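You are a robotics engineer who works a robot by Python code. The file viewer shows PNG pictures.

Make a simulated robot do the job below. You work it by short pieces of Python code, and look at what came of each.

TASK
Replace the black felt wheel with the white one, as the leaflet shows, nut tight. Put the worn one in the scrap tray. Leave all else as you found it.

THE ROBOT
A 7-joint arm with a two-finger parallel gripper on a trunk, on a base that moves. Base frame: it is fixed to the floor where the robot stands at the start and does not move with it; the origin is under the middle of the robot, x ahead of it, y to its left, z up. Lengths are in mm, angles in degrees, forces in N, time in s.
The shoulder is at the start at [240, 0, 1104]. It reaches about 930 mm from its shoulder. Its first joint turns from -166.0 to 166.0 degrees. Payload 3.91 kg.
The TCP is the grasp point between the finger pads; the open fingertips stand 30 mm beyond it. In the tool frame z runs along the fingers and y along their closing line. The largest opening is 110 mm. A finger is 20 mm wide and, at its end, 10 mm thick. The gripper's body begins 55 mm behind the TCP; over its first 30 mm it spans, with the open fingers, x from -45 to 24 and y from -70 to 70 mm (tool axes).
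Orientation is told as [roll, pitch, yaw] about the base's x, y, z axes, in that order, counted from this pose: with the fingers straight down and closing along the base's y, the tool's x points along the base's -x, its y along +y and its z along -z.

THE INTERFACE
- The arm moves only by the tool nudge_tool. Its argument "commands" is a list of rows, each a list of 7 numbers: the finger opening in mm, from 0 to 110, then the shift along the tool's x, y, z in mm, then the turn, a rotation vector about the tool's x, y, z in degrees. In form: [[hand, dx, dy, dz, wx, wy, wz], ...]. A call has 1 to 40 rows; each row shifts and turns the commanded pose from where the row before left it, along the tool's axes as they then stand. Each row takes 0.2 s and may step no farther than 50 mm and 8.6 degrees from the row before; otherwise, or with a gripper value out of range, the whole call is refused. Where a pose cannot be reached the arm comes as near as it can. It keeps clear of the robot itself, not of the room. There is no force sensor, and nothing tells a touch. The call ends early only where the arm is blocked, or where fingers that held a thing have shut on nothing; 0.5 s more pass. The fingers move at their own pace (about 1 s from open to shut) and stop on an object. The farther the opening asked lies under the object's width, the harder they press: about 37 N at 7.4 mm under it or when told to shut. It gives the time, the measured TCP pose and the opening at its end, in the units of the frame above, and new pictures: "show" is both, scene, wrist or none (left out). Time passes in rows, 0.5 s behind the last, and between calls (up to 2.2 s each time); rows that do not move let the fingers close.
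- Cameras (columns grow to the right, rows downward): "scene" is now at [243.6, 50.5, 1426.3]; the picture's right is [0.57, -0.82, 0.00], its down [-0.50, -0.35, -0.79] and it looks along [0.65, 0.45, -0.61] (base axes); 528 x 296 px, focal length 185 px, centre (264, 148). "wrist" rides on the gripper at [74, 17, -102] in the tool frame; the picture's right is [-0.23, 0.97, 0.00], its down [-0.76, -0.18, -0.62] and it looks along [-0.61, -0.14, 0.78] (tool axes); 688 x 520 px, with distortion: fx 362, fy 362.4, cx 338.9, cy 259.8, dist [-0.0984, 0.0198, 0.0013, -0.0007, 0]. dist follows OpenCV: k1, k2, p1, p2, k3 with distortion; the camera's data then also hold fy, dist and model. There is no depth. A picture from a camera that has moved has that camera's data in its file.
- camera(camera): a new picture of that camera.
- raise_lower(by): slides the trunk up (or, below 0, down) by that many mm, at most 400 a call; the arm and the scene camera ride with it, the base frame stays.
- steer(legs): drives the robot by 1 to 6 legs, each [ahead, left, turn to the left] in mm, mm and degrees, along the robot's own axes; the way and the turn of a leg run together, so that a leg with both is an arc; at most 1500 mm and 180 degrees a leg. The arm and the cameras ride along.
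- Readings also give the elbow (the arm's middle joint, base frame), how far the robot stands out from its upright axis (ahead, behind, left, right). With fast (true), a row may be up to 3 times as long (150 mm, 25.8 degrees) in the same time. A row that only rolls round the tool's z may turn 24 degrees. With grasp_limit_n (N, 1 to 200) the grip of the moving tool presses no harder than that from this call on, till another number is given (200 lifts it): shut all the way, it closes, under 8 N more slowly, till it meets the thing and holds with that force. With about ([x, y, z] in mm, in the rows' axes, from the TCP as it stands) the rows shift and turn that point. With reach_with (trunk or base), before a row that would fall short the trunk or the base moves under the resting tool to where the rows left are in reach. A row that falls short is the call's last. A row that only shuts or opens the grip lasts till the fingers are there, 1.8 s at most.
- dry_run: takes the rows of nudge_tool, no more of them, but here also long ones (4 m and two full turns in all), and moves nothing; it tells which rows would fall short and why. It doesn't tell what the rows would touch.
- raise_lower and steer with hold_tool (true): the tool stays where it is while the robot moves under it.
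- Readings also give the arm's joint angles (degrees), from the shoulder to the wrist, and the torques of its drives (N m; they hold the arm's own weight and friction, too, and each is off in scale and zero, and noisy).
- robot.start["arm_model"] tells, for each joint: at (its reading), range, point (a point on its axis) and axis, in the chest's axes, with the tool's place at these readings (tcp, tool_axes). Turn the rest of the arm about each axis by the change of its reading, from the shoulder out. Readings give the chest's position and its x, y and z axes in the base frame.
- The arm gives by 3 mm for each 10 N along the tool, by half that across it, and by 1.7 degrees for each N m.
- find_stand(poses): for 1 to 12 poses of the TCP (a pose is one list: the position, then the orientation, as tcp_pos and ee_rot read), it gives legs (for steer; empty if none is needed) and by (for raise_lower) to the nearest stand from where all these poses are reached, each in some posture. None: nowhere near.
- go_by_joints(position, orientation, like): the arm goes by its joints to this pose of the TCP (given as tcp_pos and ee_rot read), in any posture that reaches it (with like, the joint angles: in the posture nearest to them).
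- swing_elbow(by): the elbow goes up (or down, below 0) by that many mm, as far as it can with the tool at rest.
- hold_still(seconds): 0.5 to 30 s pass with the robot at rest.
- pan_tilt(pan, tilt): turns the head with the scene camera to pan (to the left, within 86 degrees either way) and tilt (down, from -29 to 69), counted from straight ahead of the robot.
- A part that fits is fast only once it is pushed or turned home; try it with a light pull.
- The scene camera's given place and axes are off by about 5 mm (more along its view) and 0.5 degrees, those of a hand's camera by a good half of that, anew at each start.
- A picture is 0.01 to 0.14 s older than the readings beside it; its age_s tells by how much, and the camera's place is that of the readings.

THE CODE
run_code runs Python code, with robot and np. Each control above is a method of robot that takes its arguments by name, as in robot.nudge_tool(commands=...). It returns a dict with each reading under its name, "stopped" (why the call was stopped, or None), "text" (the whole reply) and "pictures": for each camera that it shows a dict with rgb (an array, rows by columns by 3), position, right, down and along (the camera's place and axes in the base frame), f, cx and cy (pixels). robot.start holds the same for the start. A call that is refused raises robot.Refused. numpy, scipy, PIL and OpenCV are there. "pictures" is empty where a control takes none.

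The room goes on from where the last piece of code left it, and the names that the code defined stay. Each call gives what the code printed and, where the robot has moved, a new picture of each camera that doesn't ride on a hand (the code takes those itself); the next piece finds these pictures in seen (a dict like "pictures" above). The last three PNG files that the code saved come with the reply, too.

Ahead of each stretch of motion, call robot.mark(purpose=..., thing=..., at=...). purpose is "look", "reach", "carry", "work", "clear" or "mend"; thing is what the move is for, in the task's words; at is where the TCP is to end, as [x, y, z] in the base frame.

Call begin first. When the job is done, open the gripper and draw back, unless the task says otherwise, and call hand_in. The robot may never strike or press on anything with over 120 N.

Request:
begin()

```text
The code runs in /workdir/runs/start0.
time: 0.0
tcp_pos: [565.4, 354.1, 1113.5]
ee_rot: [0.0, -0.1, 0.1]
finger_gap: 109.9
joint angles: [-98.5, 104.2, 70.3, 97.9, -107.5, -106.8, -4.6]
joint torques: [0.11, 11.65, -10.84, -2.87, -0.09, -0.2, 0.08]
elbow: [220.9, 349.5, 1205.5]
trunk travel left (down, up): [-619.0, 64.0]
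robot x, y, heading: [-0.4, 1.7, -0.1]
stands out: [610.0, 340.0, 428.0, 340.0]
chest position: [140.5, 0.8, 1103.1]
chest axes: [[1.0, 0.0, 0.0], [0.0, 1.0, 0.0], [0.0, 0.0, 1.0]]
head pan, tilt: [34.4, 37.7]
at 0 s; pictures: scene
```

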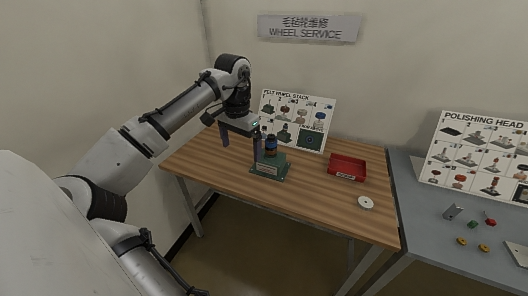

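```python
from PIL import Image
import cv2
print(robot.start.keys())
print(robot.start['text'])
print(robot.start['arm_model'])
r=robot.camera(camera='scene'); p=r['pictures']['scene']
print({k:v for k,v in p.items() if k!='rgb'})
Image.fromarray(p['rgb']).resize((1584,888),Image.LANCZOS).save('s.png')
r=robot.camera(camera='wrist'); w=r['pictures']['wrist']
print({k:v for k,v in w.items() if k!='rgb'})
Image.fromarray(w['rgb']).resize((1376,1040),Image.LANCZOS).save('w.png')
```

```text
dict_keys(['stopped', 'text', 'time', 'tcp_pos', 'ee_rot', 'finger_gap', 'joint angles', 'joint torques', 'elbow', 'trunk travel left (down, up)', 'robot x, y, heading', 'stands out', 'chest position', 'chest axes', 'head pan, tilt', 'pictures', 'arm_model'])
time: 0.0
tcp_pos: [565.4, 354.1, 1113.5]
ee_rot: [0.0, -0.1, 0.1]
finger_gap: 109.9
joint angles: [-98.5, 104.2, 70.3, 97.9, -107.5, -106.8, -4.6]
joint torques: [0.11, 11.65, -10.84, -2.87, -0.09, -0.2, 0.08]
elbow: [220.9, 349.5, 1205.5]
trunk travel left (down, up): [-619.0, 64.0]
robot x, y, heading: [-0.4, 1.7, -0.1]
stands out: [610.0, 340.0, 428.0, 340.0]
chest position: [140.5, 0.8, 1103.1]
chest axes: [[1.0, 0.0, 0.0], [0.0, 1.0, 0.0], [0.0, 0.0, 1.0]]
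head pan, tilt: [34.4, 37.7]
{'at': [-98.47, 104.18, 70.31, 97.92, -107.48, -106.8, -4.58], 'range': [[-164.0, 164.0], [-66.0, 124.0], [-147.0, 147.0], [2.0, 147.0], [-164.0, 164.0], [-115.0, 115.0], [-172.0, 172.0]], 'point': [[100.0, 0.0, 100.0], [100.0, 0.0, 0.0], [84.6, 103.6, 26.5], [81.8, 347.2, 99.7], [191.4, 372.3, 143.2], [424.9, 353.8, 214.2], [425.0, 353.8, 144.2]], 'axis': [[0.0, 0.0, -1.0], [0.9891, 0.1474, 0.0], [-0.1429, 0.9589, 0.2449], [0.2992, 0.2778, -0.9129], [0.9541, -0.0756, 0.2897], [-0.0789, -0.9969, -0.0002], [0.0007, 0.0002, -1.0]], 'slides': [False, False, False, False, False, False, False], 'tcp': [425.1, 353.8, 9.2], 'tool_axes': [[-1.0, -0.001, -0.0007], [-0.001, 1.0, 0.0002], [0.0007, 0.0002, -1.0]]}
{'position': array([ 243.6,   50.5, 1426.3]), 'right': array([ 0.5654, -0.8248,  0.    ]), 'down': array([-0.5039, -0.3454, -0.7917]), 'along': array([ 0.653 ,  0.4476, -0.6109]), 'f': 184.9, 'cx': 264.0, 'cy': 148.0, 'age_s': 0.031}
{'position': array([ 491.3,  371.4, 1215.3]), 'right': array([0.2254, 0.9743, 0.0011]), 'down': array([ 0.7614, -0.1769,  0.6236]), 'along': array([ 0.6078, -0.1398, -0.7817]), 'f': 362.0, 'cx': 338.9, 'cy': 259.8, 'fy': 362.4, 'dist': array([-0.0984,  0.0198,  0.0013, -0.0007,  0.    ]), 'model': 'radial', 'age_s': 0.036}
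at 0 s; pictures: s.png, w.png
```

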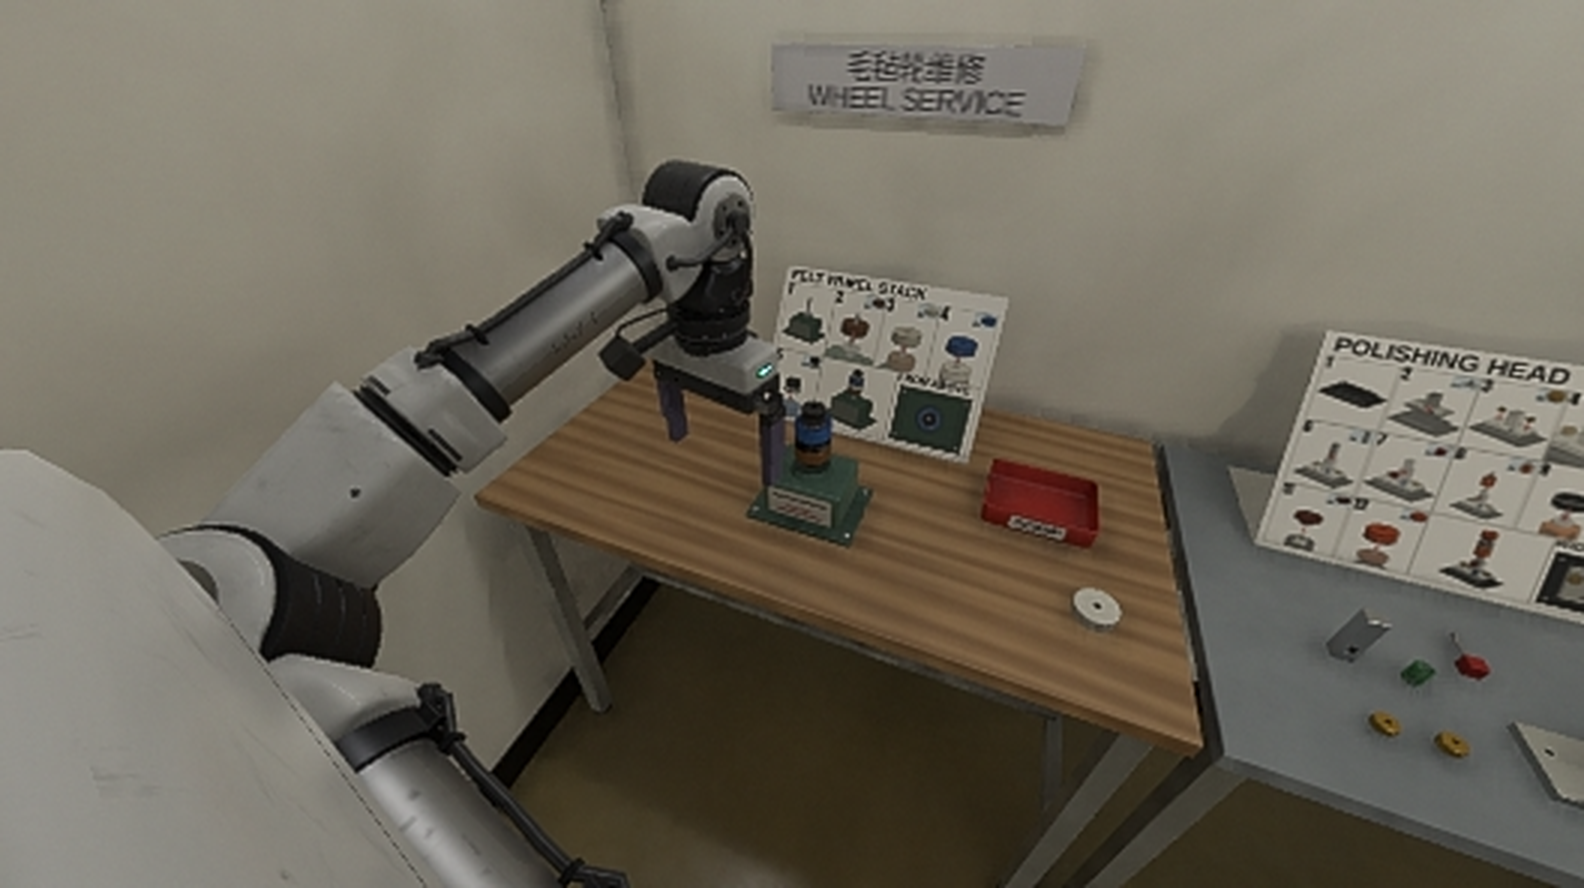

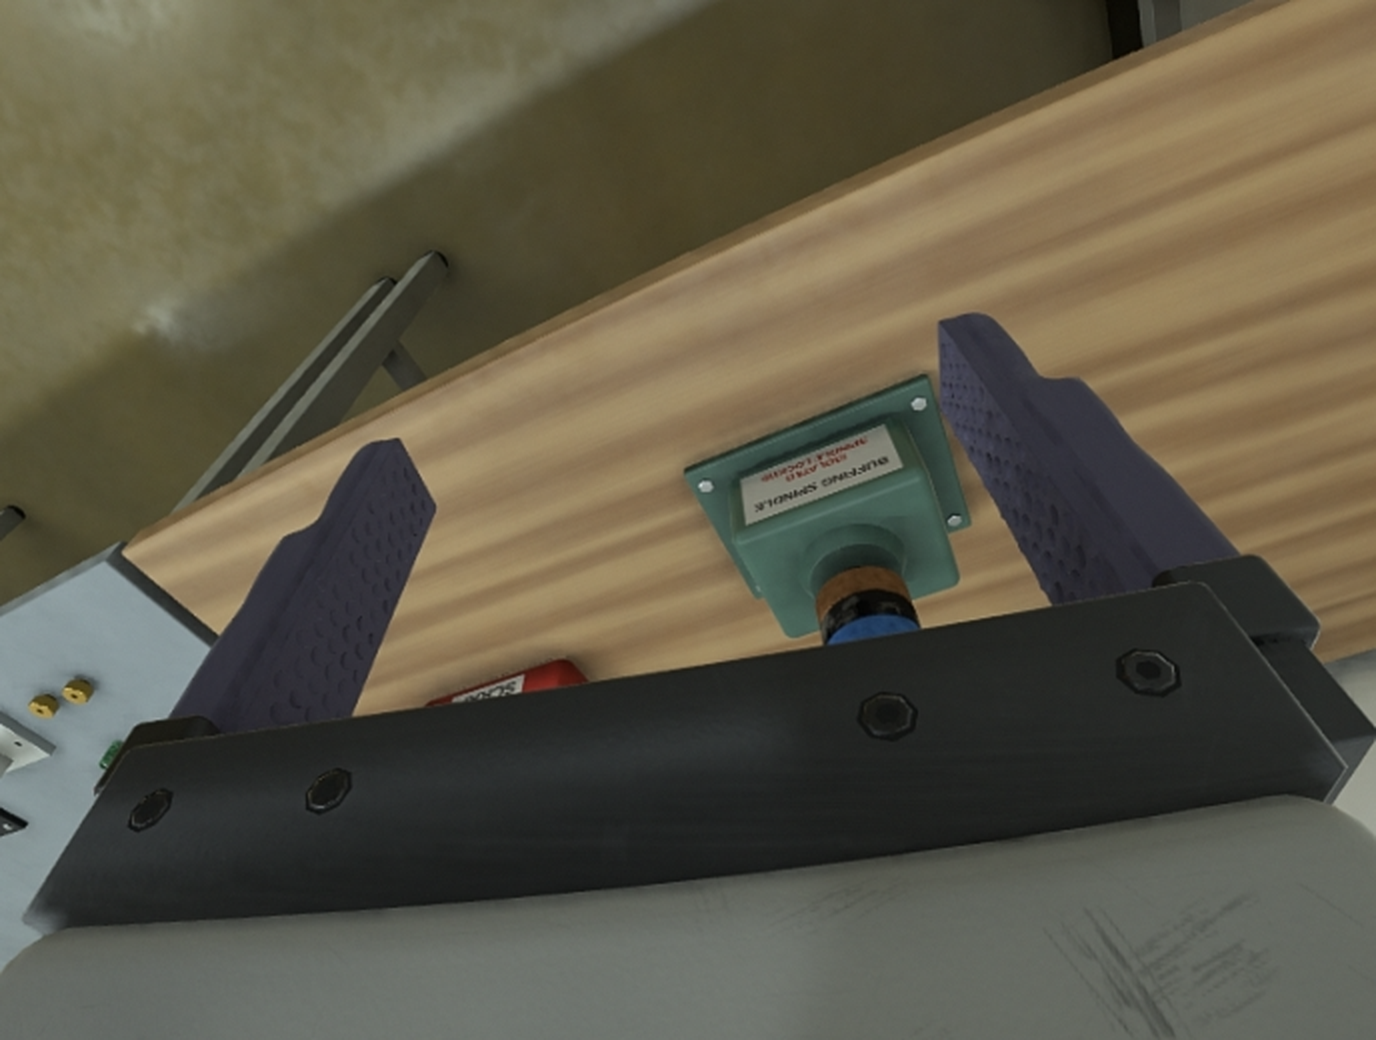

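```python
from scipy.spatial.transform import Rotation as Rot
def ray(p,u,v):
    if 'dist' in p:
        K=np.array([[p['f'],0,p['cx']],[0,p['fy'],p['cy']],[0,0,1]])
        x,y=cv2.undistortPointsIter(np.array([[[u,v]]],float),K,np.array(p['dist']),None,None,(3,100,1e-9))[0,0]
    else:
        x=(u-p['cx'])/p['f']; y=(v-p['cy'])/p['f']
    d=x*np.array(p['right'])+y*np.array(p['down'])+np.array(p['along'])
    return np.array(p['position'],float), d/np.linalg.norm(d)
def proj(p,P):
    P=np.atleast_2d(np.array(P,float))-np.array(p['position'])
    c=np.stack([P@p['right'],P@p['down'],P@p['along']],1)
    if 'dist' in p:
        K=np.array([[p['f'],0,p['cx']],[0,p['fy'],p['cy']],[0,0,1]])
        return cv2.projectPoints(c,np.zeros(3),np.zeros(3),K,np.array(p['dist']))[0][:,0]
    return np.stack([c[:,0]/c[:,2]*p['f']+p['cx'],c[:,1]/c[:,2]*p['f']+p['cy']],1)
def tri(*rs):
    A=np.zeros((3,3));b=np.zeros(3)
    for o,d in rs:
        M=np.eye(3)-np.outer(d,d);A+=M;b+=M@o
    X=np.linalg.solve(A,b)
    return X,[float(np.linalg.norm(np.cross(X-o,d))) for o,d in rs]
def onz(p,u,v,z):
    o,d=ray(p,u,v); return o+d*(z-o[2])/d[2]
def crop(p,u0,v0,u1,v1,s,name,rot=False,grid=0):
    im=Image.fromarray(p['rgb']).crop((u0,v0,u1,v1)).resize(((u1-u0)*s,(v1-v0)*s),Image.BICUBIC)
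    if grid:
        from PIL import ImageDraw
        d=ImageDraw.Draw(im)
        for u in range((u0//grid+1)*grid,u1,grid):
            x=(u-u0+.5)*s; d.line([(x,0),(x,8)],fill='yellow'); d.text((x+2,8),str(u),fill='yellow')
        for v in range((v0//grid+1)*grid,v1,grid):
            y=(v-v0+.5)*s; d.line([(0,y),(8,y)],fill='yellow'); d.text((10,y-4),str(v),fill='yellow')
    if rot: im=im.rotate(180)
    im.save(name); return im
S0=p;W0=w
crop(S0,240,80,345,190,10,'a.png',grid=10)
crop(W0,330,170,500,330,7,'b.png',grid=10)
```

```text
at 0 s; pictures: a.png, b.png
```

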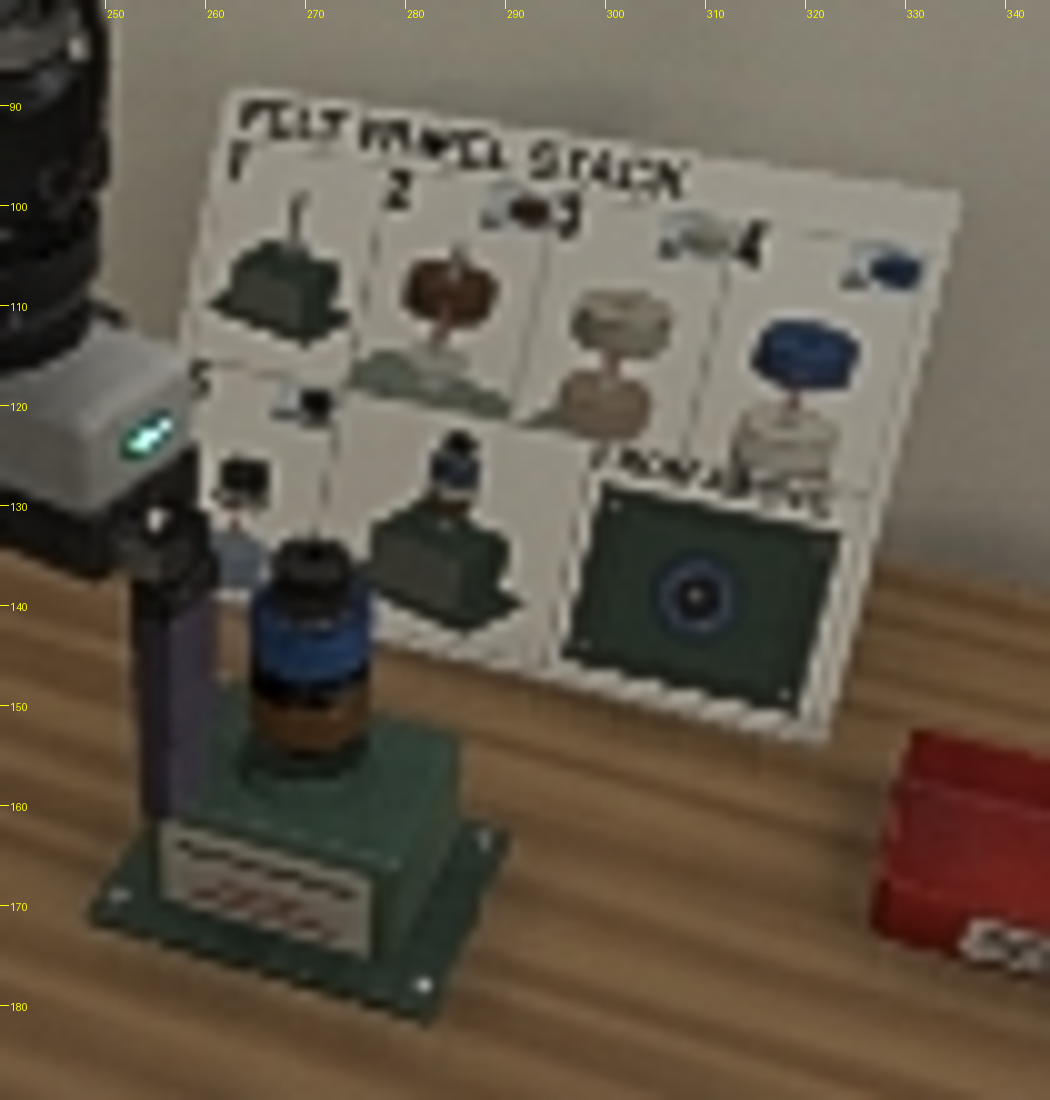

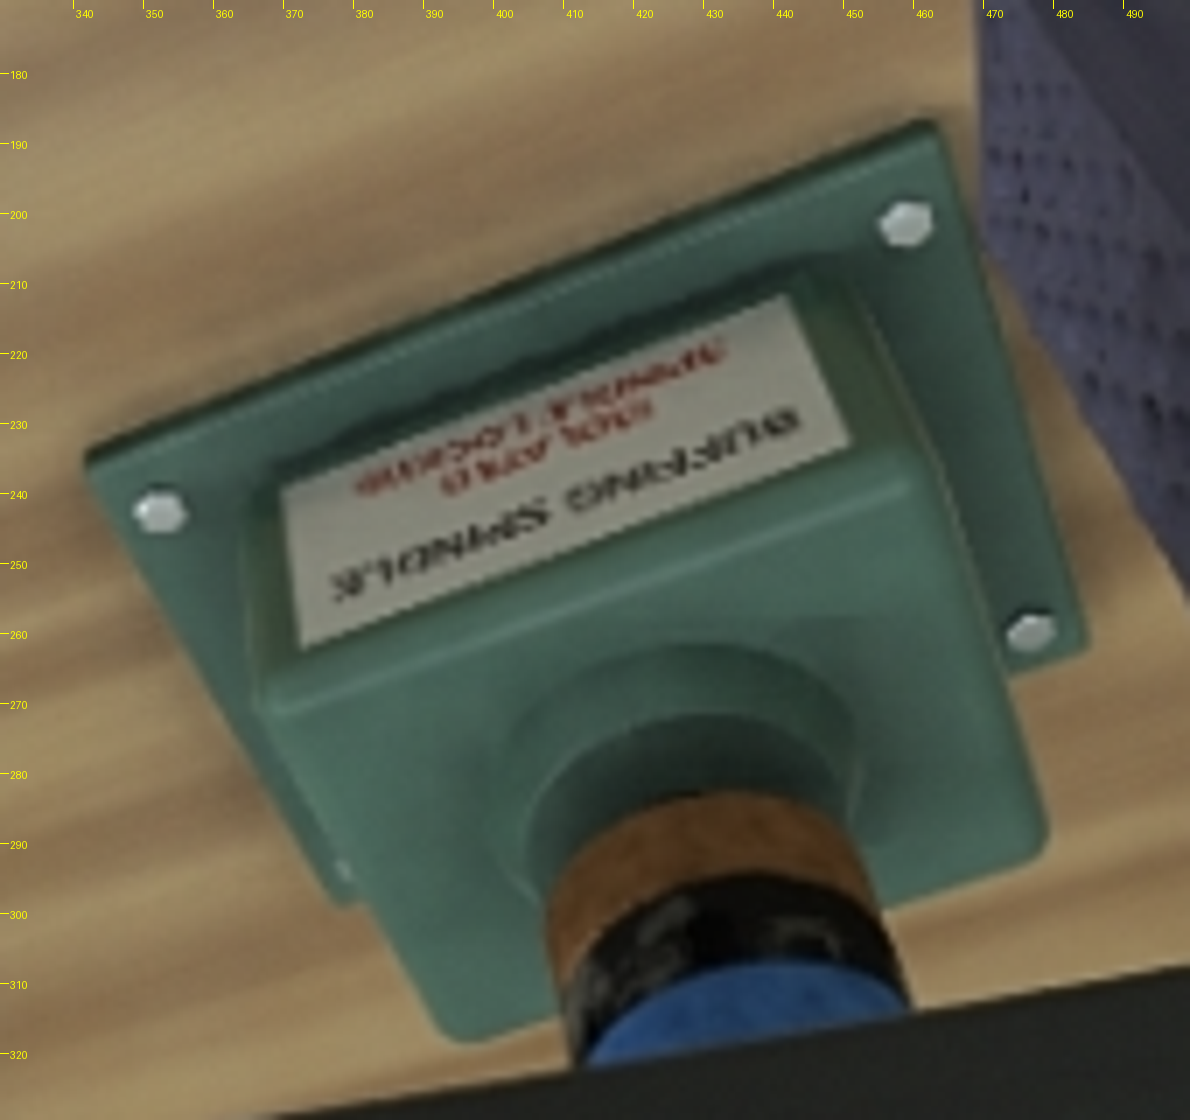

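```python
pairs={'boltFR':((281.8,177.9),(352.6,242.5)),'boltFL':((251.4,168.9),(459.0,201.3)),'boltBR':((288.2,163.4),(378.5,293.5)),
'labTR':((276.6,167.5),(372.5,262.2)),'labBR':((276.5,175.3),(369.5,239)),'labTL':((255.3,161.3),(451.2,232.7)),'labBL':((255.7,168.8),(442,211.4)),
'tabFR':((400,249),(62,273))}
for k,(a,b) in pairs.items():
    print(k,*tri(ray(S0,*a),ray(W0,*b)))
crop(S0,320,130,410,260,8,'a.png',grid=10)
```

```text
boltFR [794.07403165 322.39873549 783.66487229] [4.750896358671645, 4.7508963586716675]
boltFL [762.42059509 479.20795617 780.0802344 ] [3.7238436156989945, 3.7238436156989687]
boltBR [893.54313361 343.13113672 792.76710737] [6.154286800092063, 6.154286800092175]
labTR [785.30629593 348.44703014 845.54484009] [5.800576403874061, 5.80057640387433]
labBR [787.74794129 348.09177483 791.56178737] [4.834752950014594, 4.834752950014698]
labTL [761.48063216 451.52752011 847.09401394] [4.696487300402026, 4.6964873004019365]
labBL [762.5834719  451.91217795 796.11747158] [4.066294337387603, 4.066294337387613]
tabFR [ 750.15194389 -170.21599624  770.62987106] [6.292098894886627, 6.292098894886344]
at 0 s; pictures: a.png
```

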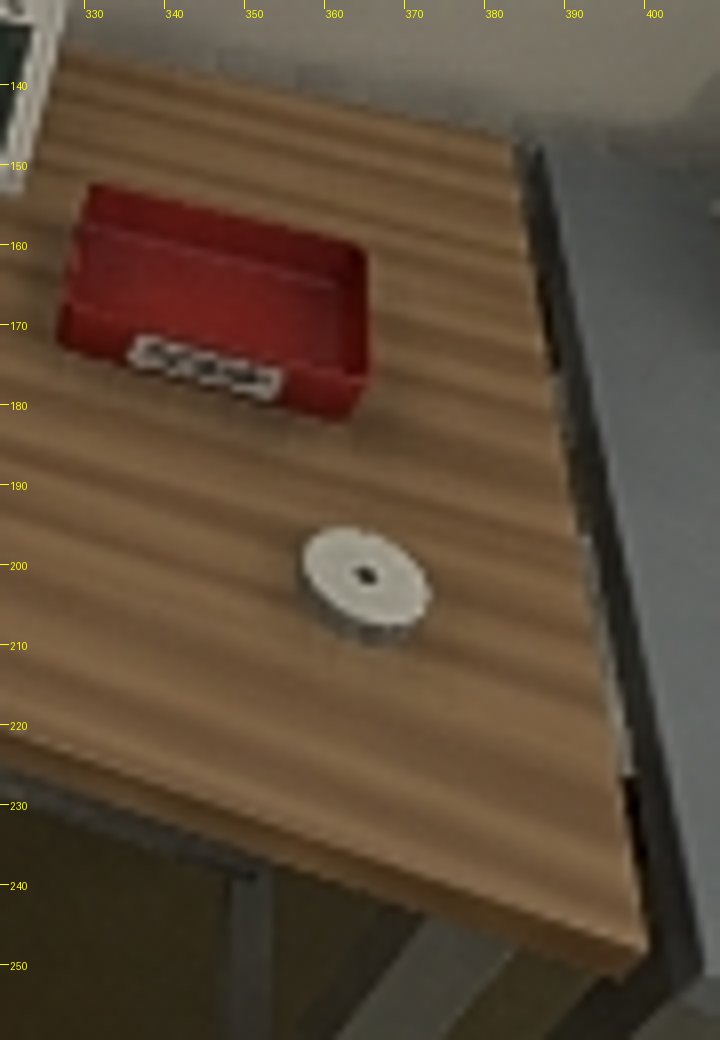

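```python
np.set_printoptions(precision=1,suppress=True)
for k,(u,v,z) in {'white':(365.2,201.2,785),'trayFL':(326.5,172.5,770),'trayFR':(362.5,182,770),'trayBLtop':(331,152.5,805),'trayBRtop':(365,160,805),'tabFL':(159,165,770),'tabFR':(400,248,770),'tabBR':(383,147,770),'leafBR':(322,154,770),'leafBL':(259,139,770)}.items():
    print(k,onz(S0,u,v,z))
o,d=ray(S0,270.8,134.8)
for z in (900,920,940,960): print(z,onz(S0,270.8,134.8,z))
print(robot.find_stand(poses=[[830,412,950,0,0,0],[830,412,1050,0,0,0],[890,-50,800,0,0,0],[1020,90,830,0,0,0]])['text'])
print(robot.find_stand(poses=[[830,412,950,0,0,0],[830,412,1050,0,0,0],[830,412,950,0,0,90],[830,412,950,0,0,-90]])['text'])
```

```text
white [868.7 -28.4 785. ]
trayFL [956.3 163.3 770. ]
trayFR [991.    2.5 770. ]
trayBLtop [1077.3  188.8  805. ]
trayBRtop [1115.2   26.7  805. ]
tabFL [517.8 899.3 770. ]
tabFR [ 746.6 -168.   770. ]
tabBR [1346.7  -37.5  770. ]
leafBR [1082.8  233.7  770. ]
leafBL [1003.   608.6  770. ]
900 [917.4 470.  900. ]
920 [891.8 454.1 920. ]
940 [866.2 438.2 940. ]
960 [840.6 422.2 960. ]
legs: [[225.0, 0.0, 0.0]]
by: 0.0
legs: [[150.0, 75.0, 0.0]]
by: 0.0
at 0 s; pictures: scene
```

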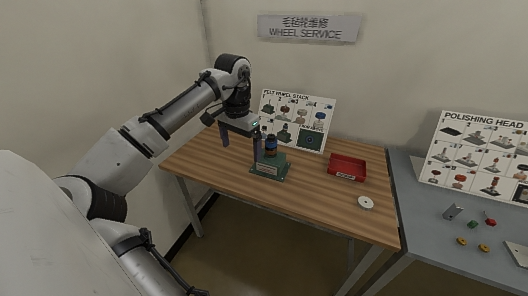

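```python
R0=np.diag([-1.,1,-1])
def Rof(e): return Rot.from_euler('xyz',e,degrees=True).as_matrix()@R0
last=robot.start
def st(r):
    global last
    last=r
    print('t',r['time'],'tcp',r['tcp_pos'],'rot',r['ee_rot'],'gap',r['finger_gap'],'stopped',r['stopped'])
    print('  q',r['joint angles'],'\n  tau',r['joint torques'])
    return r
robot.mark(purpose='reach',thing='nut on the wheel stack',at=[780,464,1113])
r=st(robot.steer(legs=[[215,110,0]]))
print(r['text'])
S1=r['pictures']['scene']
W1=robot.camera(camera='wrist')['pictures']['wrist']
Image.fromarray(S1['rgb']).resize((1584,888),Image.LANCZOS).save('s.png')
Image.fromarray(W1['rgb']).resize((1376,1040),Image.LANCZOS).save('w.png')
```

```text
t 2.1 tcp [777.1, 465.8, 1114.1] rot [0.0, -0.1, 0.2] gap 109.9 stopped None
  q [-98.5, 104.2, 70.3, 97.9, -107.5, -106.8, -4.6] 
  tau [-0.1, 11.41, -10.93, -3.05, -0.05, -0.19, 0.06]
time: 2.1
tcp_pos: [777.1, 465.8, 1114.1]
ee_rot: [0.0, -0.1, 0.2]
finger_gap: 109.9
joint angles: [-98.5, 104.2, 70.3, 97.9, -107.5, -106.8, -4.6]
joint torques: [-0.1, 11.41, -10.93, -3.05, -0.05, -0.19, 0.06]
elbow: [430.8, 455.6, 1202.7]
trunk travel left (down, up): [-619.0, 64.0]
robot x, y, heading: [213.1, 109.2, 0.1]
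stands out: [610.0, 340.0, 428.0, 340.0]
chest position: [350.5, 111.1, 1104.2]
chest axes: [[1.0, 0.0018, -0.0003], [-0.0018, 1.0, -0.0002], [0.0003, 0.0002, 1.0]]
head pan, tilt: [34.4, 37.7]
at 2 s; pictures: scene, s.png, w.png
```

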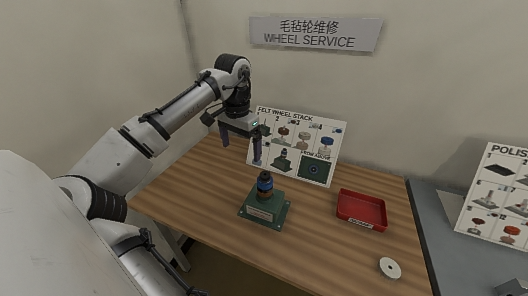

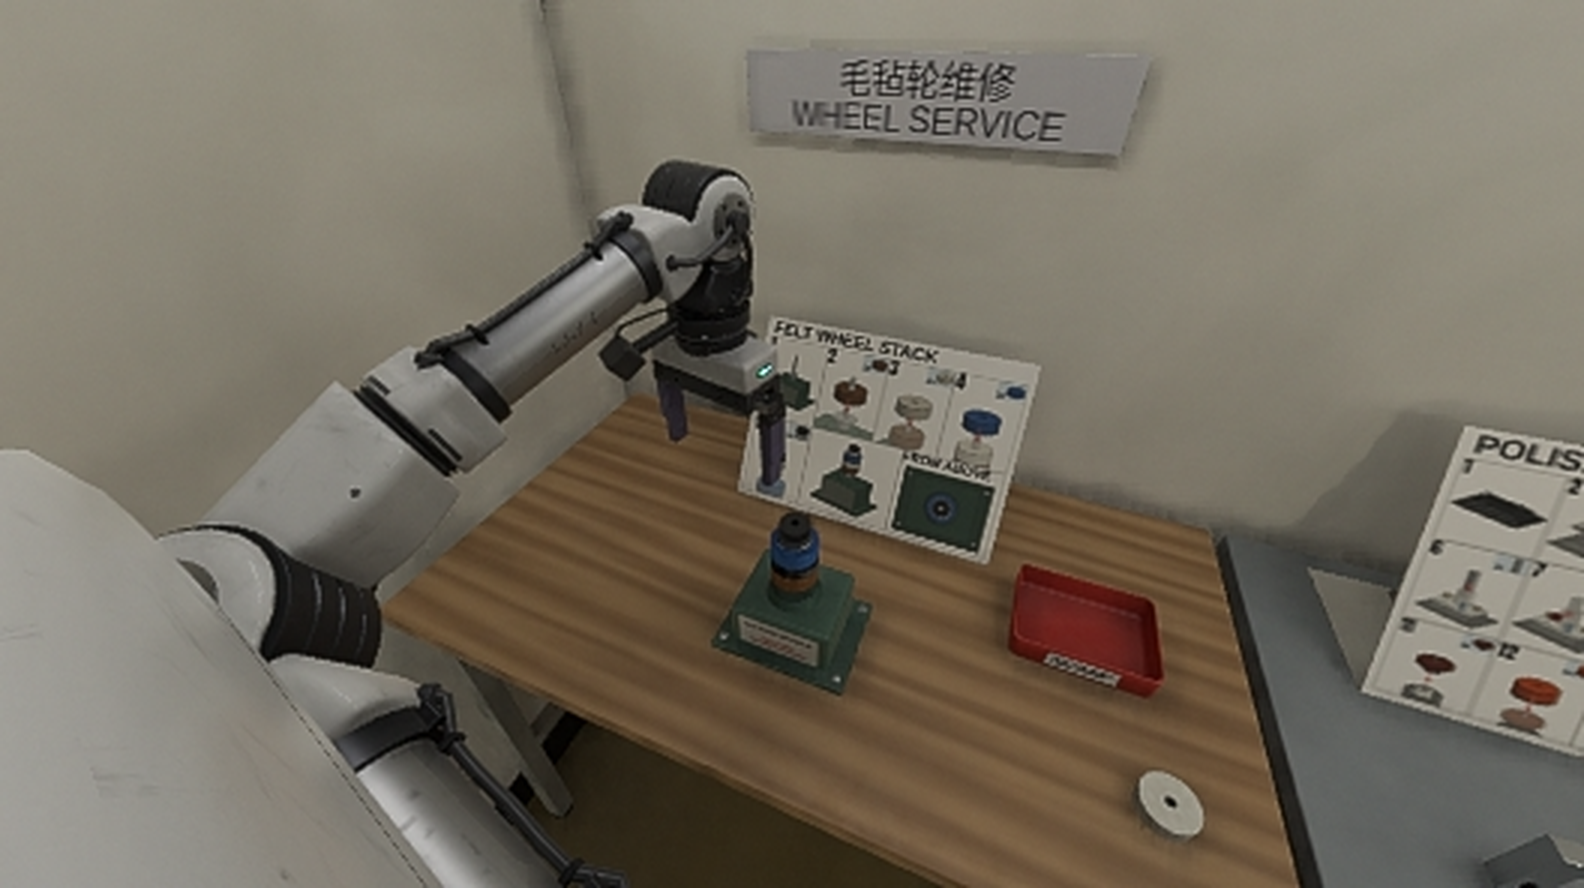

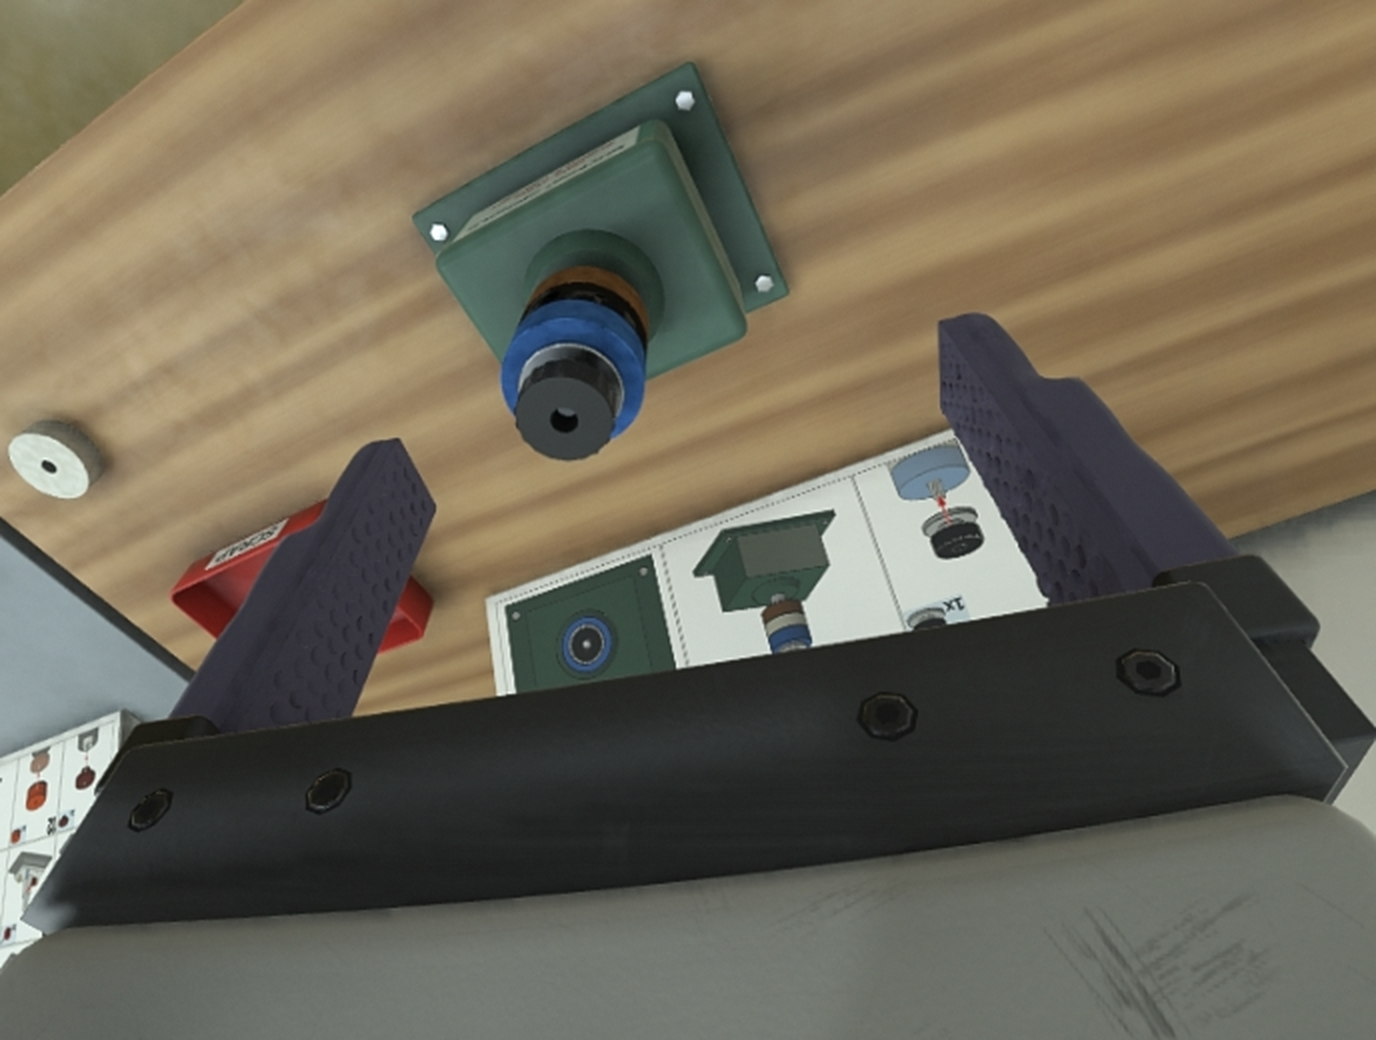

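```python
def avg(cam,n=6):
    ps=[robot.camera(camera=cam)['pictures'][cam] for _ in range(n)]
    q=dict(ps[-1]); q['rgb']=np.clip(np.mean([x['rgb'].astype(float) for x in ps],0)+.5,0,255).astype(np.uint8); return q
W1=avg('wrist');S1=avg('scene')
crop(W1,235,205,530,355,5,'a.png',rot=True)
crop(W1,200,20,400,240,6,'b.png',grid=10)
crop(S1,235,100,355,235,9,'c.png',grid=10)
```

```text
at 2 s; pictures: a.png, b.png, c.png
```

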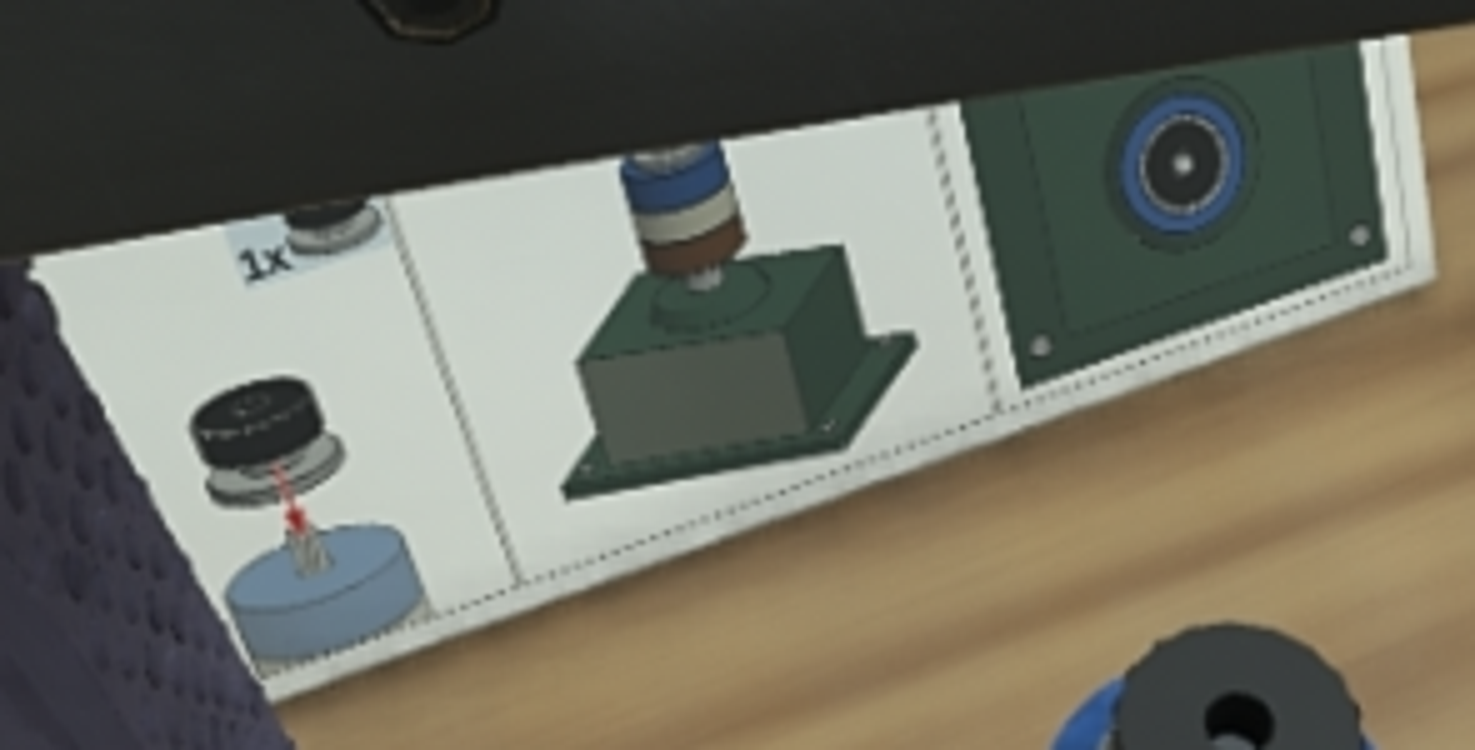

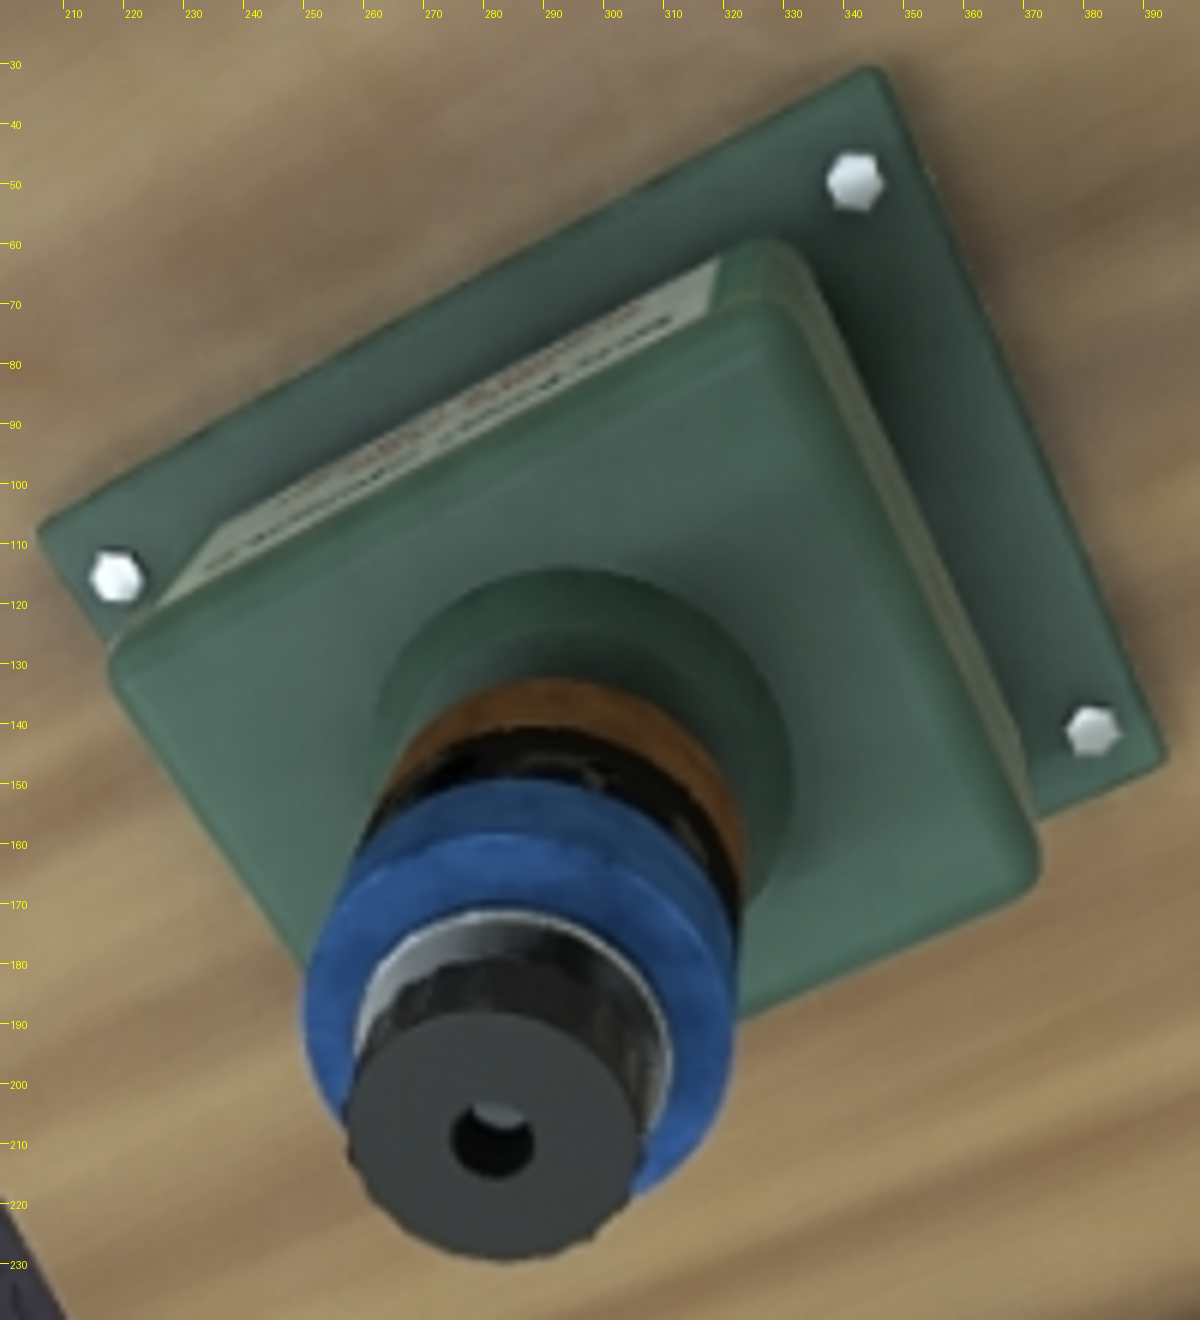

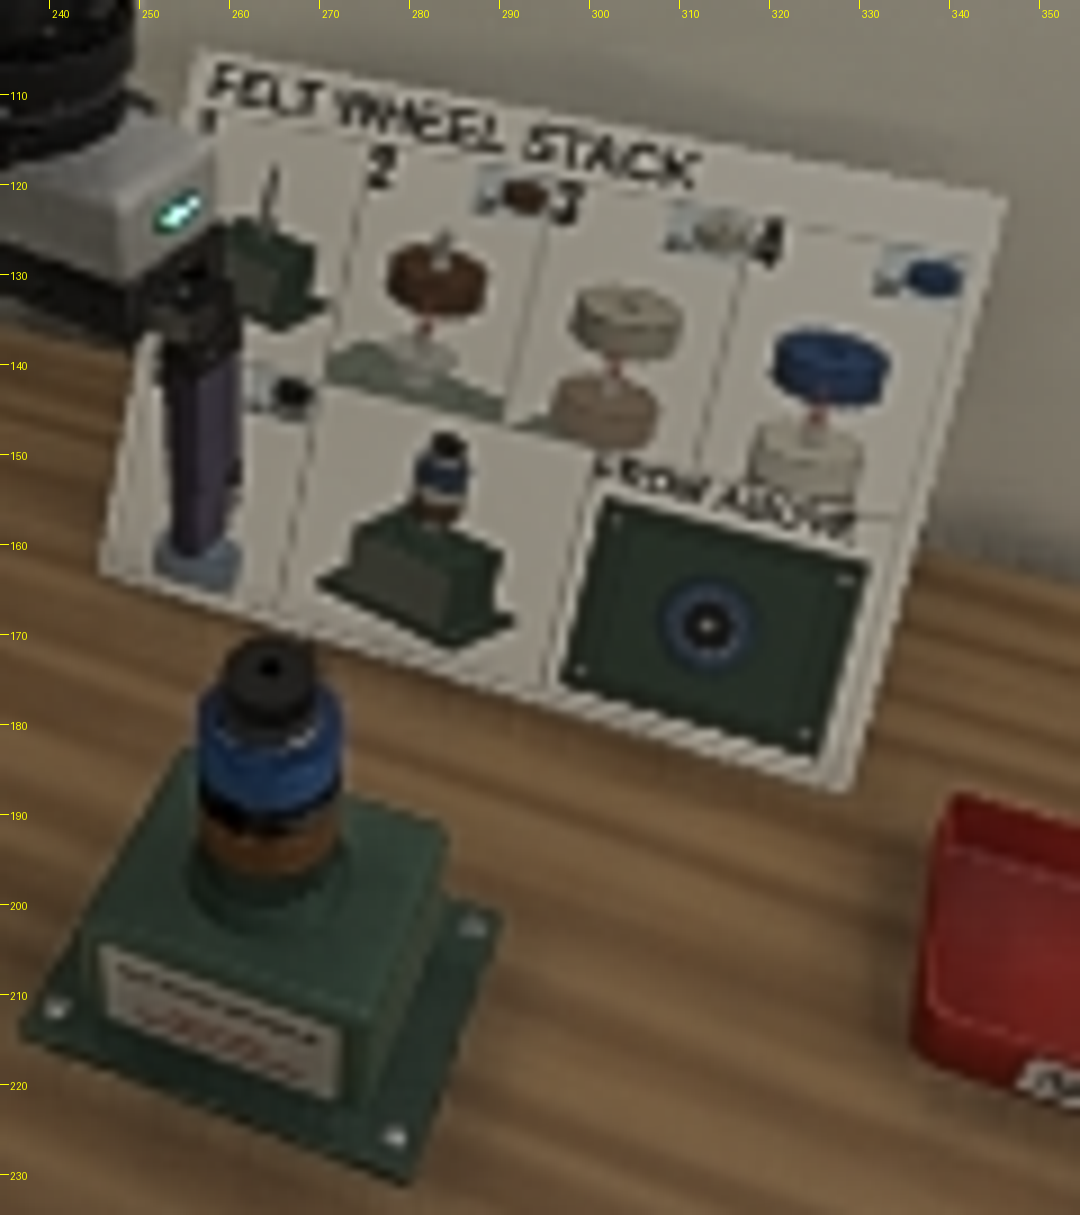

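```python
print('FR',*tri(ray(W0,352.6,242.5),ray(W1,219,115.6)))
print('FL',*tri(ray(W0,459,201.3),ray(W1,342,49.8)))
print('BL',*tri(ray(W0,476.8,259.8),ray(W1,381.7,141.3)))
print('labTL',*tri(ray(W0,451.2,232.7),ray(W1,317.3,71.3)))
print('labBL',*tri(ray(W0,442,211.4),ray(W1,319.5,62.3)))
print('nut',*tri(ray(W1,281.7,209.3),ray(S1,264.4,173.7)))
print('FR s',*tri(ray(S1,278.4,225.7),ray(W1,219,115.6)))
print('FL s',*tri(ray(S1,240.7,211.6),ray(W1,342,49.8)))
print('white',*tri(ray(S1,389.7,266.8),ray(W1,24.3,232.8)))
for z in (940,950,960,970): print(z,onz(W1,281.7,209.3,z), np.linalg.norm(onz(W1,257.3,209,z)-onz(W1,306.8,211,z)))
crop(W1,0,190,80,270,10,'a.png',grid=10)
```

```text
FR [792.  322.1 795. ] [0.46152832591842496, 0.4615283259183311]
FL [758.5 474.6 793.3] [0.5929201577296876, 0.5929201577297136]
BL [865.6 498.7 794.6] [0.3906376195860006, 0.3906376195861594]
labTL [763.6 449.5 852.3] [0.4532829275566269, 0.45328292755643057]
labBL [763.8 449.5 801.9] [0.6538651955515975, 0.6538651955516047]
nut [826.5 411.  975.3] [4.837134358627162, 4.837134358627114]
FR s [789.1 321.5 787.6] [5.166001170032124, 5.166001170032173]
FL s [757. 476. 781.] [4.028283925889643, 4.02828392588978]
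white [864.4 -28.4 798.3] [7.003638371498999, 7.003638371499164]
940 [850.7 398.  940. ] 43.56874324631414
950 [845.3 401.1 950. ] 41.98500121627729
960 [840.  404.2 960. ] 40.40125918624036
970 [834.6 407.3 970. ] 38.817517156203515
at 2 s; pictures: a.png
```

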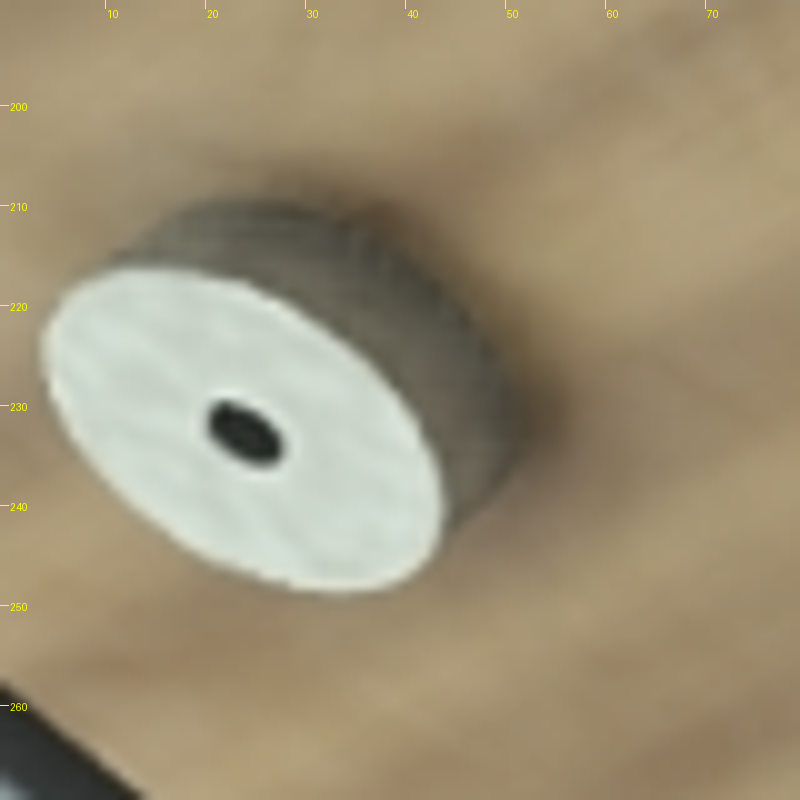

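```python
def pose(r=None):
    r=r or last
    return np.array(r['tcp_pos'],float),Rof(r['ee_rot'])
def rows_from(P,R,way):
    # way: list of (pos,euler,gap)
    rows=[]
    for p_,e_,g in way:
        Rn=Rof(e_); p_=np.array(p_,float)
        d=R.T@(p_-P); w=Rot.from_matrix(R.T@Rn).as_rotvec(degrees=True)
        rows.append([float(g),*map(float,d),*map(float,w)]); P,R=p_,Rn
    return rows
def line(p0,e0,p1,e1,g,step=40,astep=8.3,n=None,ease=False):
    p0,e0,p1,e1=[np.array(a,float) for a in (p0,e0,p1,e1)]
    if n is None: n=max(1,int(np.ceil(max(np.linalg.norm(p1-p0)/step,np.linalg.norm(e1-e0)/astep))))
    ts=np.arange(1,n+1)/n
    if ease: ts=1-(1-ts)**2
    return [(p0+(p1-p0)*t,e0+(e1-e0)*t,g) for t in ts]
views={}
def snap(name,n=4):
    w=avg('wrist',n); w['tcp']=np.array(last['tcp_pos']); w['rot']=np.array(last['ee_rot']); w['gap']=last['finger_gap']; views[name]=w; return w
W0['tcp']=np.array(robot.start['tcp_pos']);W0['rot']=np.array(robot.start['ee_rot']);views['W0']=W0
W1['tcp']=np.array(last['tcp_pos']);W1['rot']=np.array(last['ee_rot']);views['W1']=W1
P,R=pose()
way=line(P,last['ee_rot'],[829,410,1035],[0,0,-165],70)
rows=rows_from(P,R,way)
print(len(rows)); d=robot.dry_run(commands=rows); print(d['text'])
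```

```text
20
every row is in reach
at 2 s; pictures: scene
```

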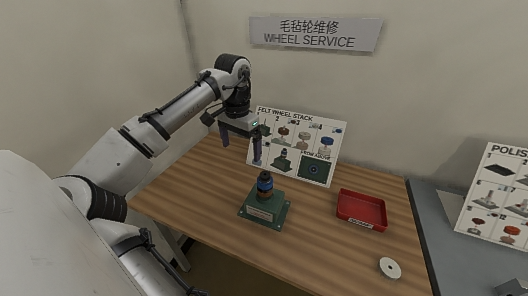

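```python
robot.mark(purpose='reach',thing='nut',at=[829,410,1035])
st(robot.nudge_tool(commands=rows[:11])); W2=snap('W2')
st(robot.nudge_tool(commands=rows[11:])); W3=snap('W3')
print(last['text'])
Image.fromarray(W2['rgb']).resize((1376,1040),Image.LANCZOS).save('a.png')
Image.fromarray(W3['rgb']).resize((1376,1040),Image.LANCZOS).save('b.png')
```

```text
t 4.7 tcp [804.8, 434.6, 1068.6] rot [0.0, 0.1, -90.9] gap 70.0 stopped None
  q [-95.5, 103.9, 75.9, 102.0, -106.7, -100.6, 81.2] 
  tau [0.51, 10.87, -10.84, -2.91, 0.01, -0.11, 0.02]
t 6.9 tcp [828.3, 411.1, 1032.9] rot [-0.1, 0.0, -165.2] gap 70.0 stopped None
  q [-91.2, 98.8, 77.0, 104.1, -101.6, -100.4, 150.4] 
  tau [-0.54, 11.27, -11.98, -1.95, -0.04, -0.15, 0.04]
time: 6.9
tcp_pos: [828.3, 411.1, 1032.9]
ee_rot: [-0.1, 0.0, -165.2]
finger_gap: 70.0
joint angles: [-91.2, 98.8, 77.0, 104.1, -101.6, -100.4, 150.4]
joint torques: [-0.54, 11.27, -11.98, -1.95, -0.04, -0.15, 0.04]
elbow: [478.4, 465.4, 1164.3]
joints allow a turn about the tool's z of: [20.0, -150.0]
trunk travel left (down, up): [-619.0, 64.0]
robot x, y, heading: [213.5, 109.4, 0.1]
stands out: [718.0, 340.0, 419.0, 340.0]
chest position: [350.8, 111.2, 1104.3]
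chest axes: [[1.0, 0.0018, 0.0], [-0.0018, 1.0, 0.0], [0.0, 0.0, 1.0]]
head pan, tilt: [34.4, 37.7]
at 7 s; pictures: scene, a.png, b.png
```

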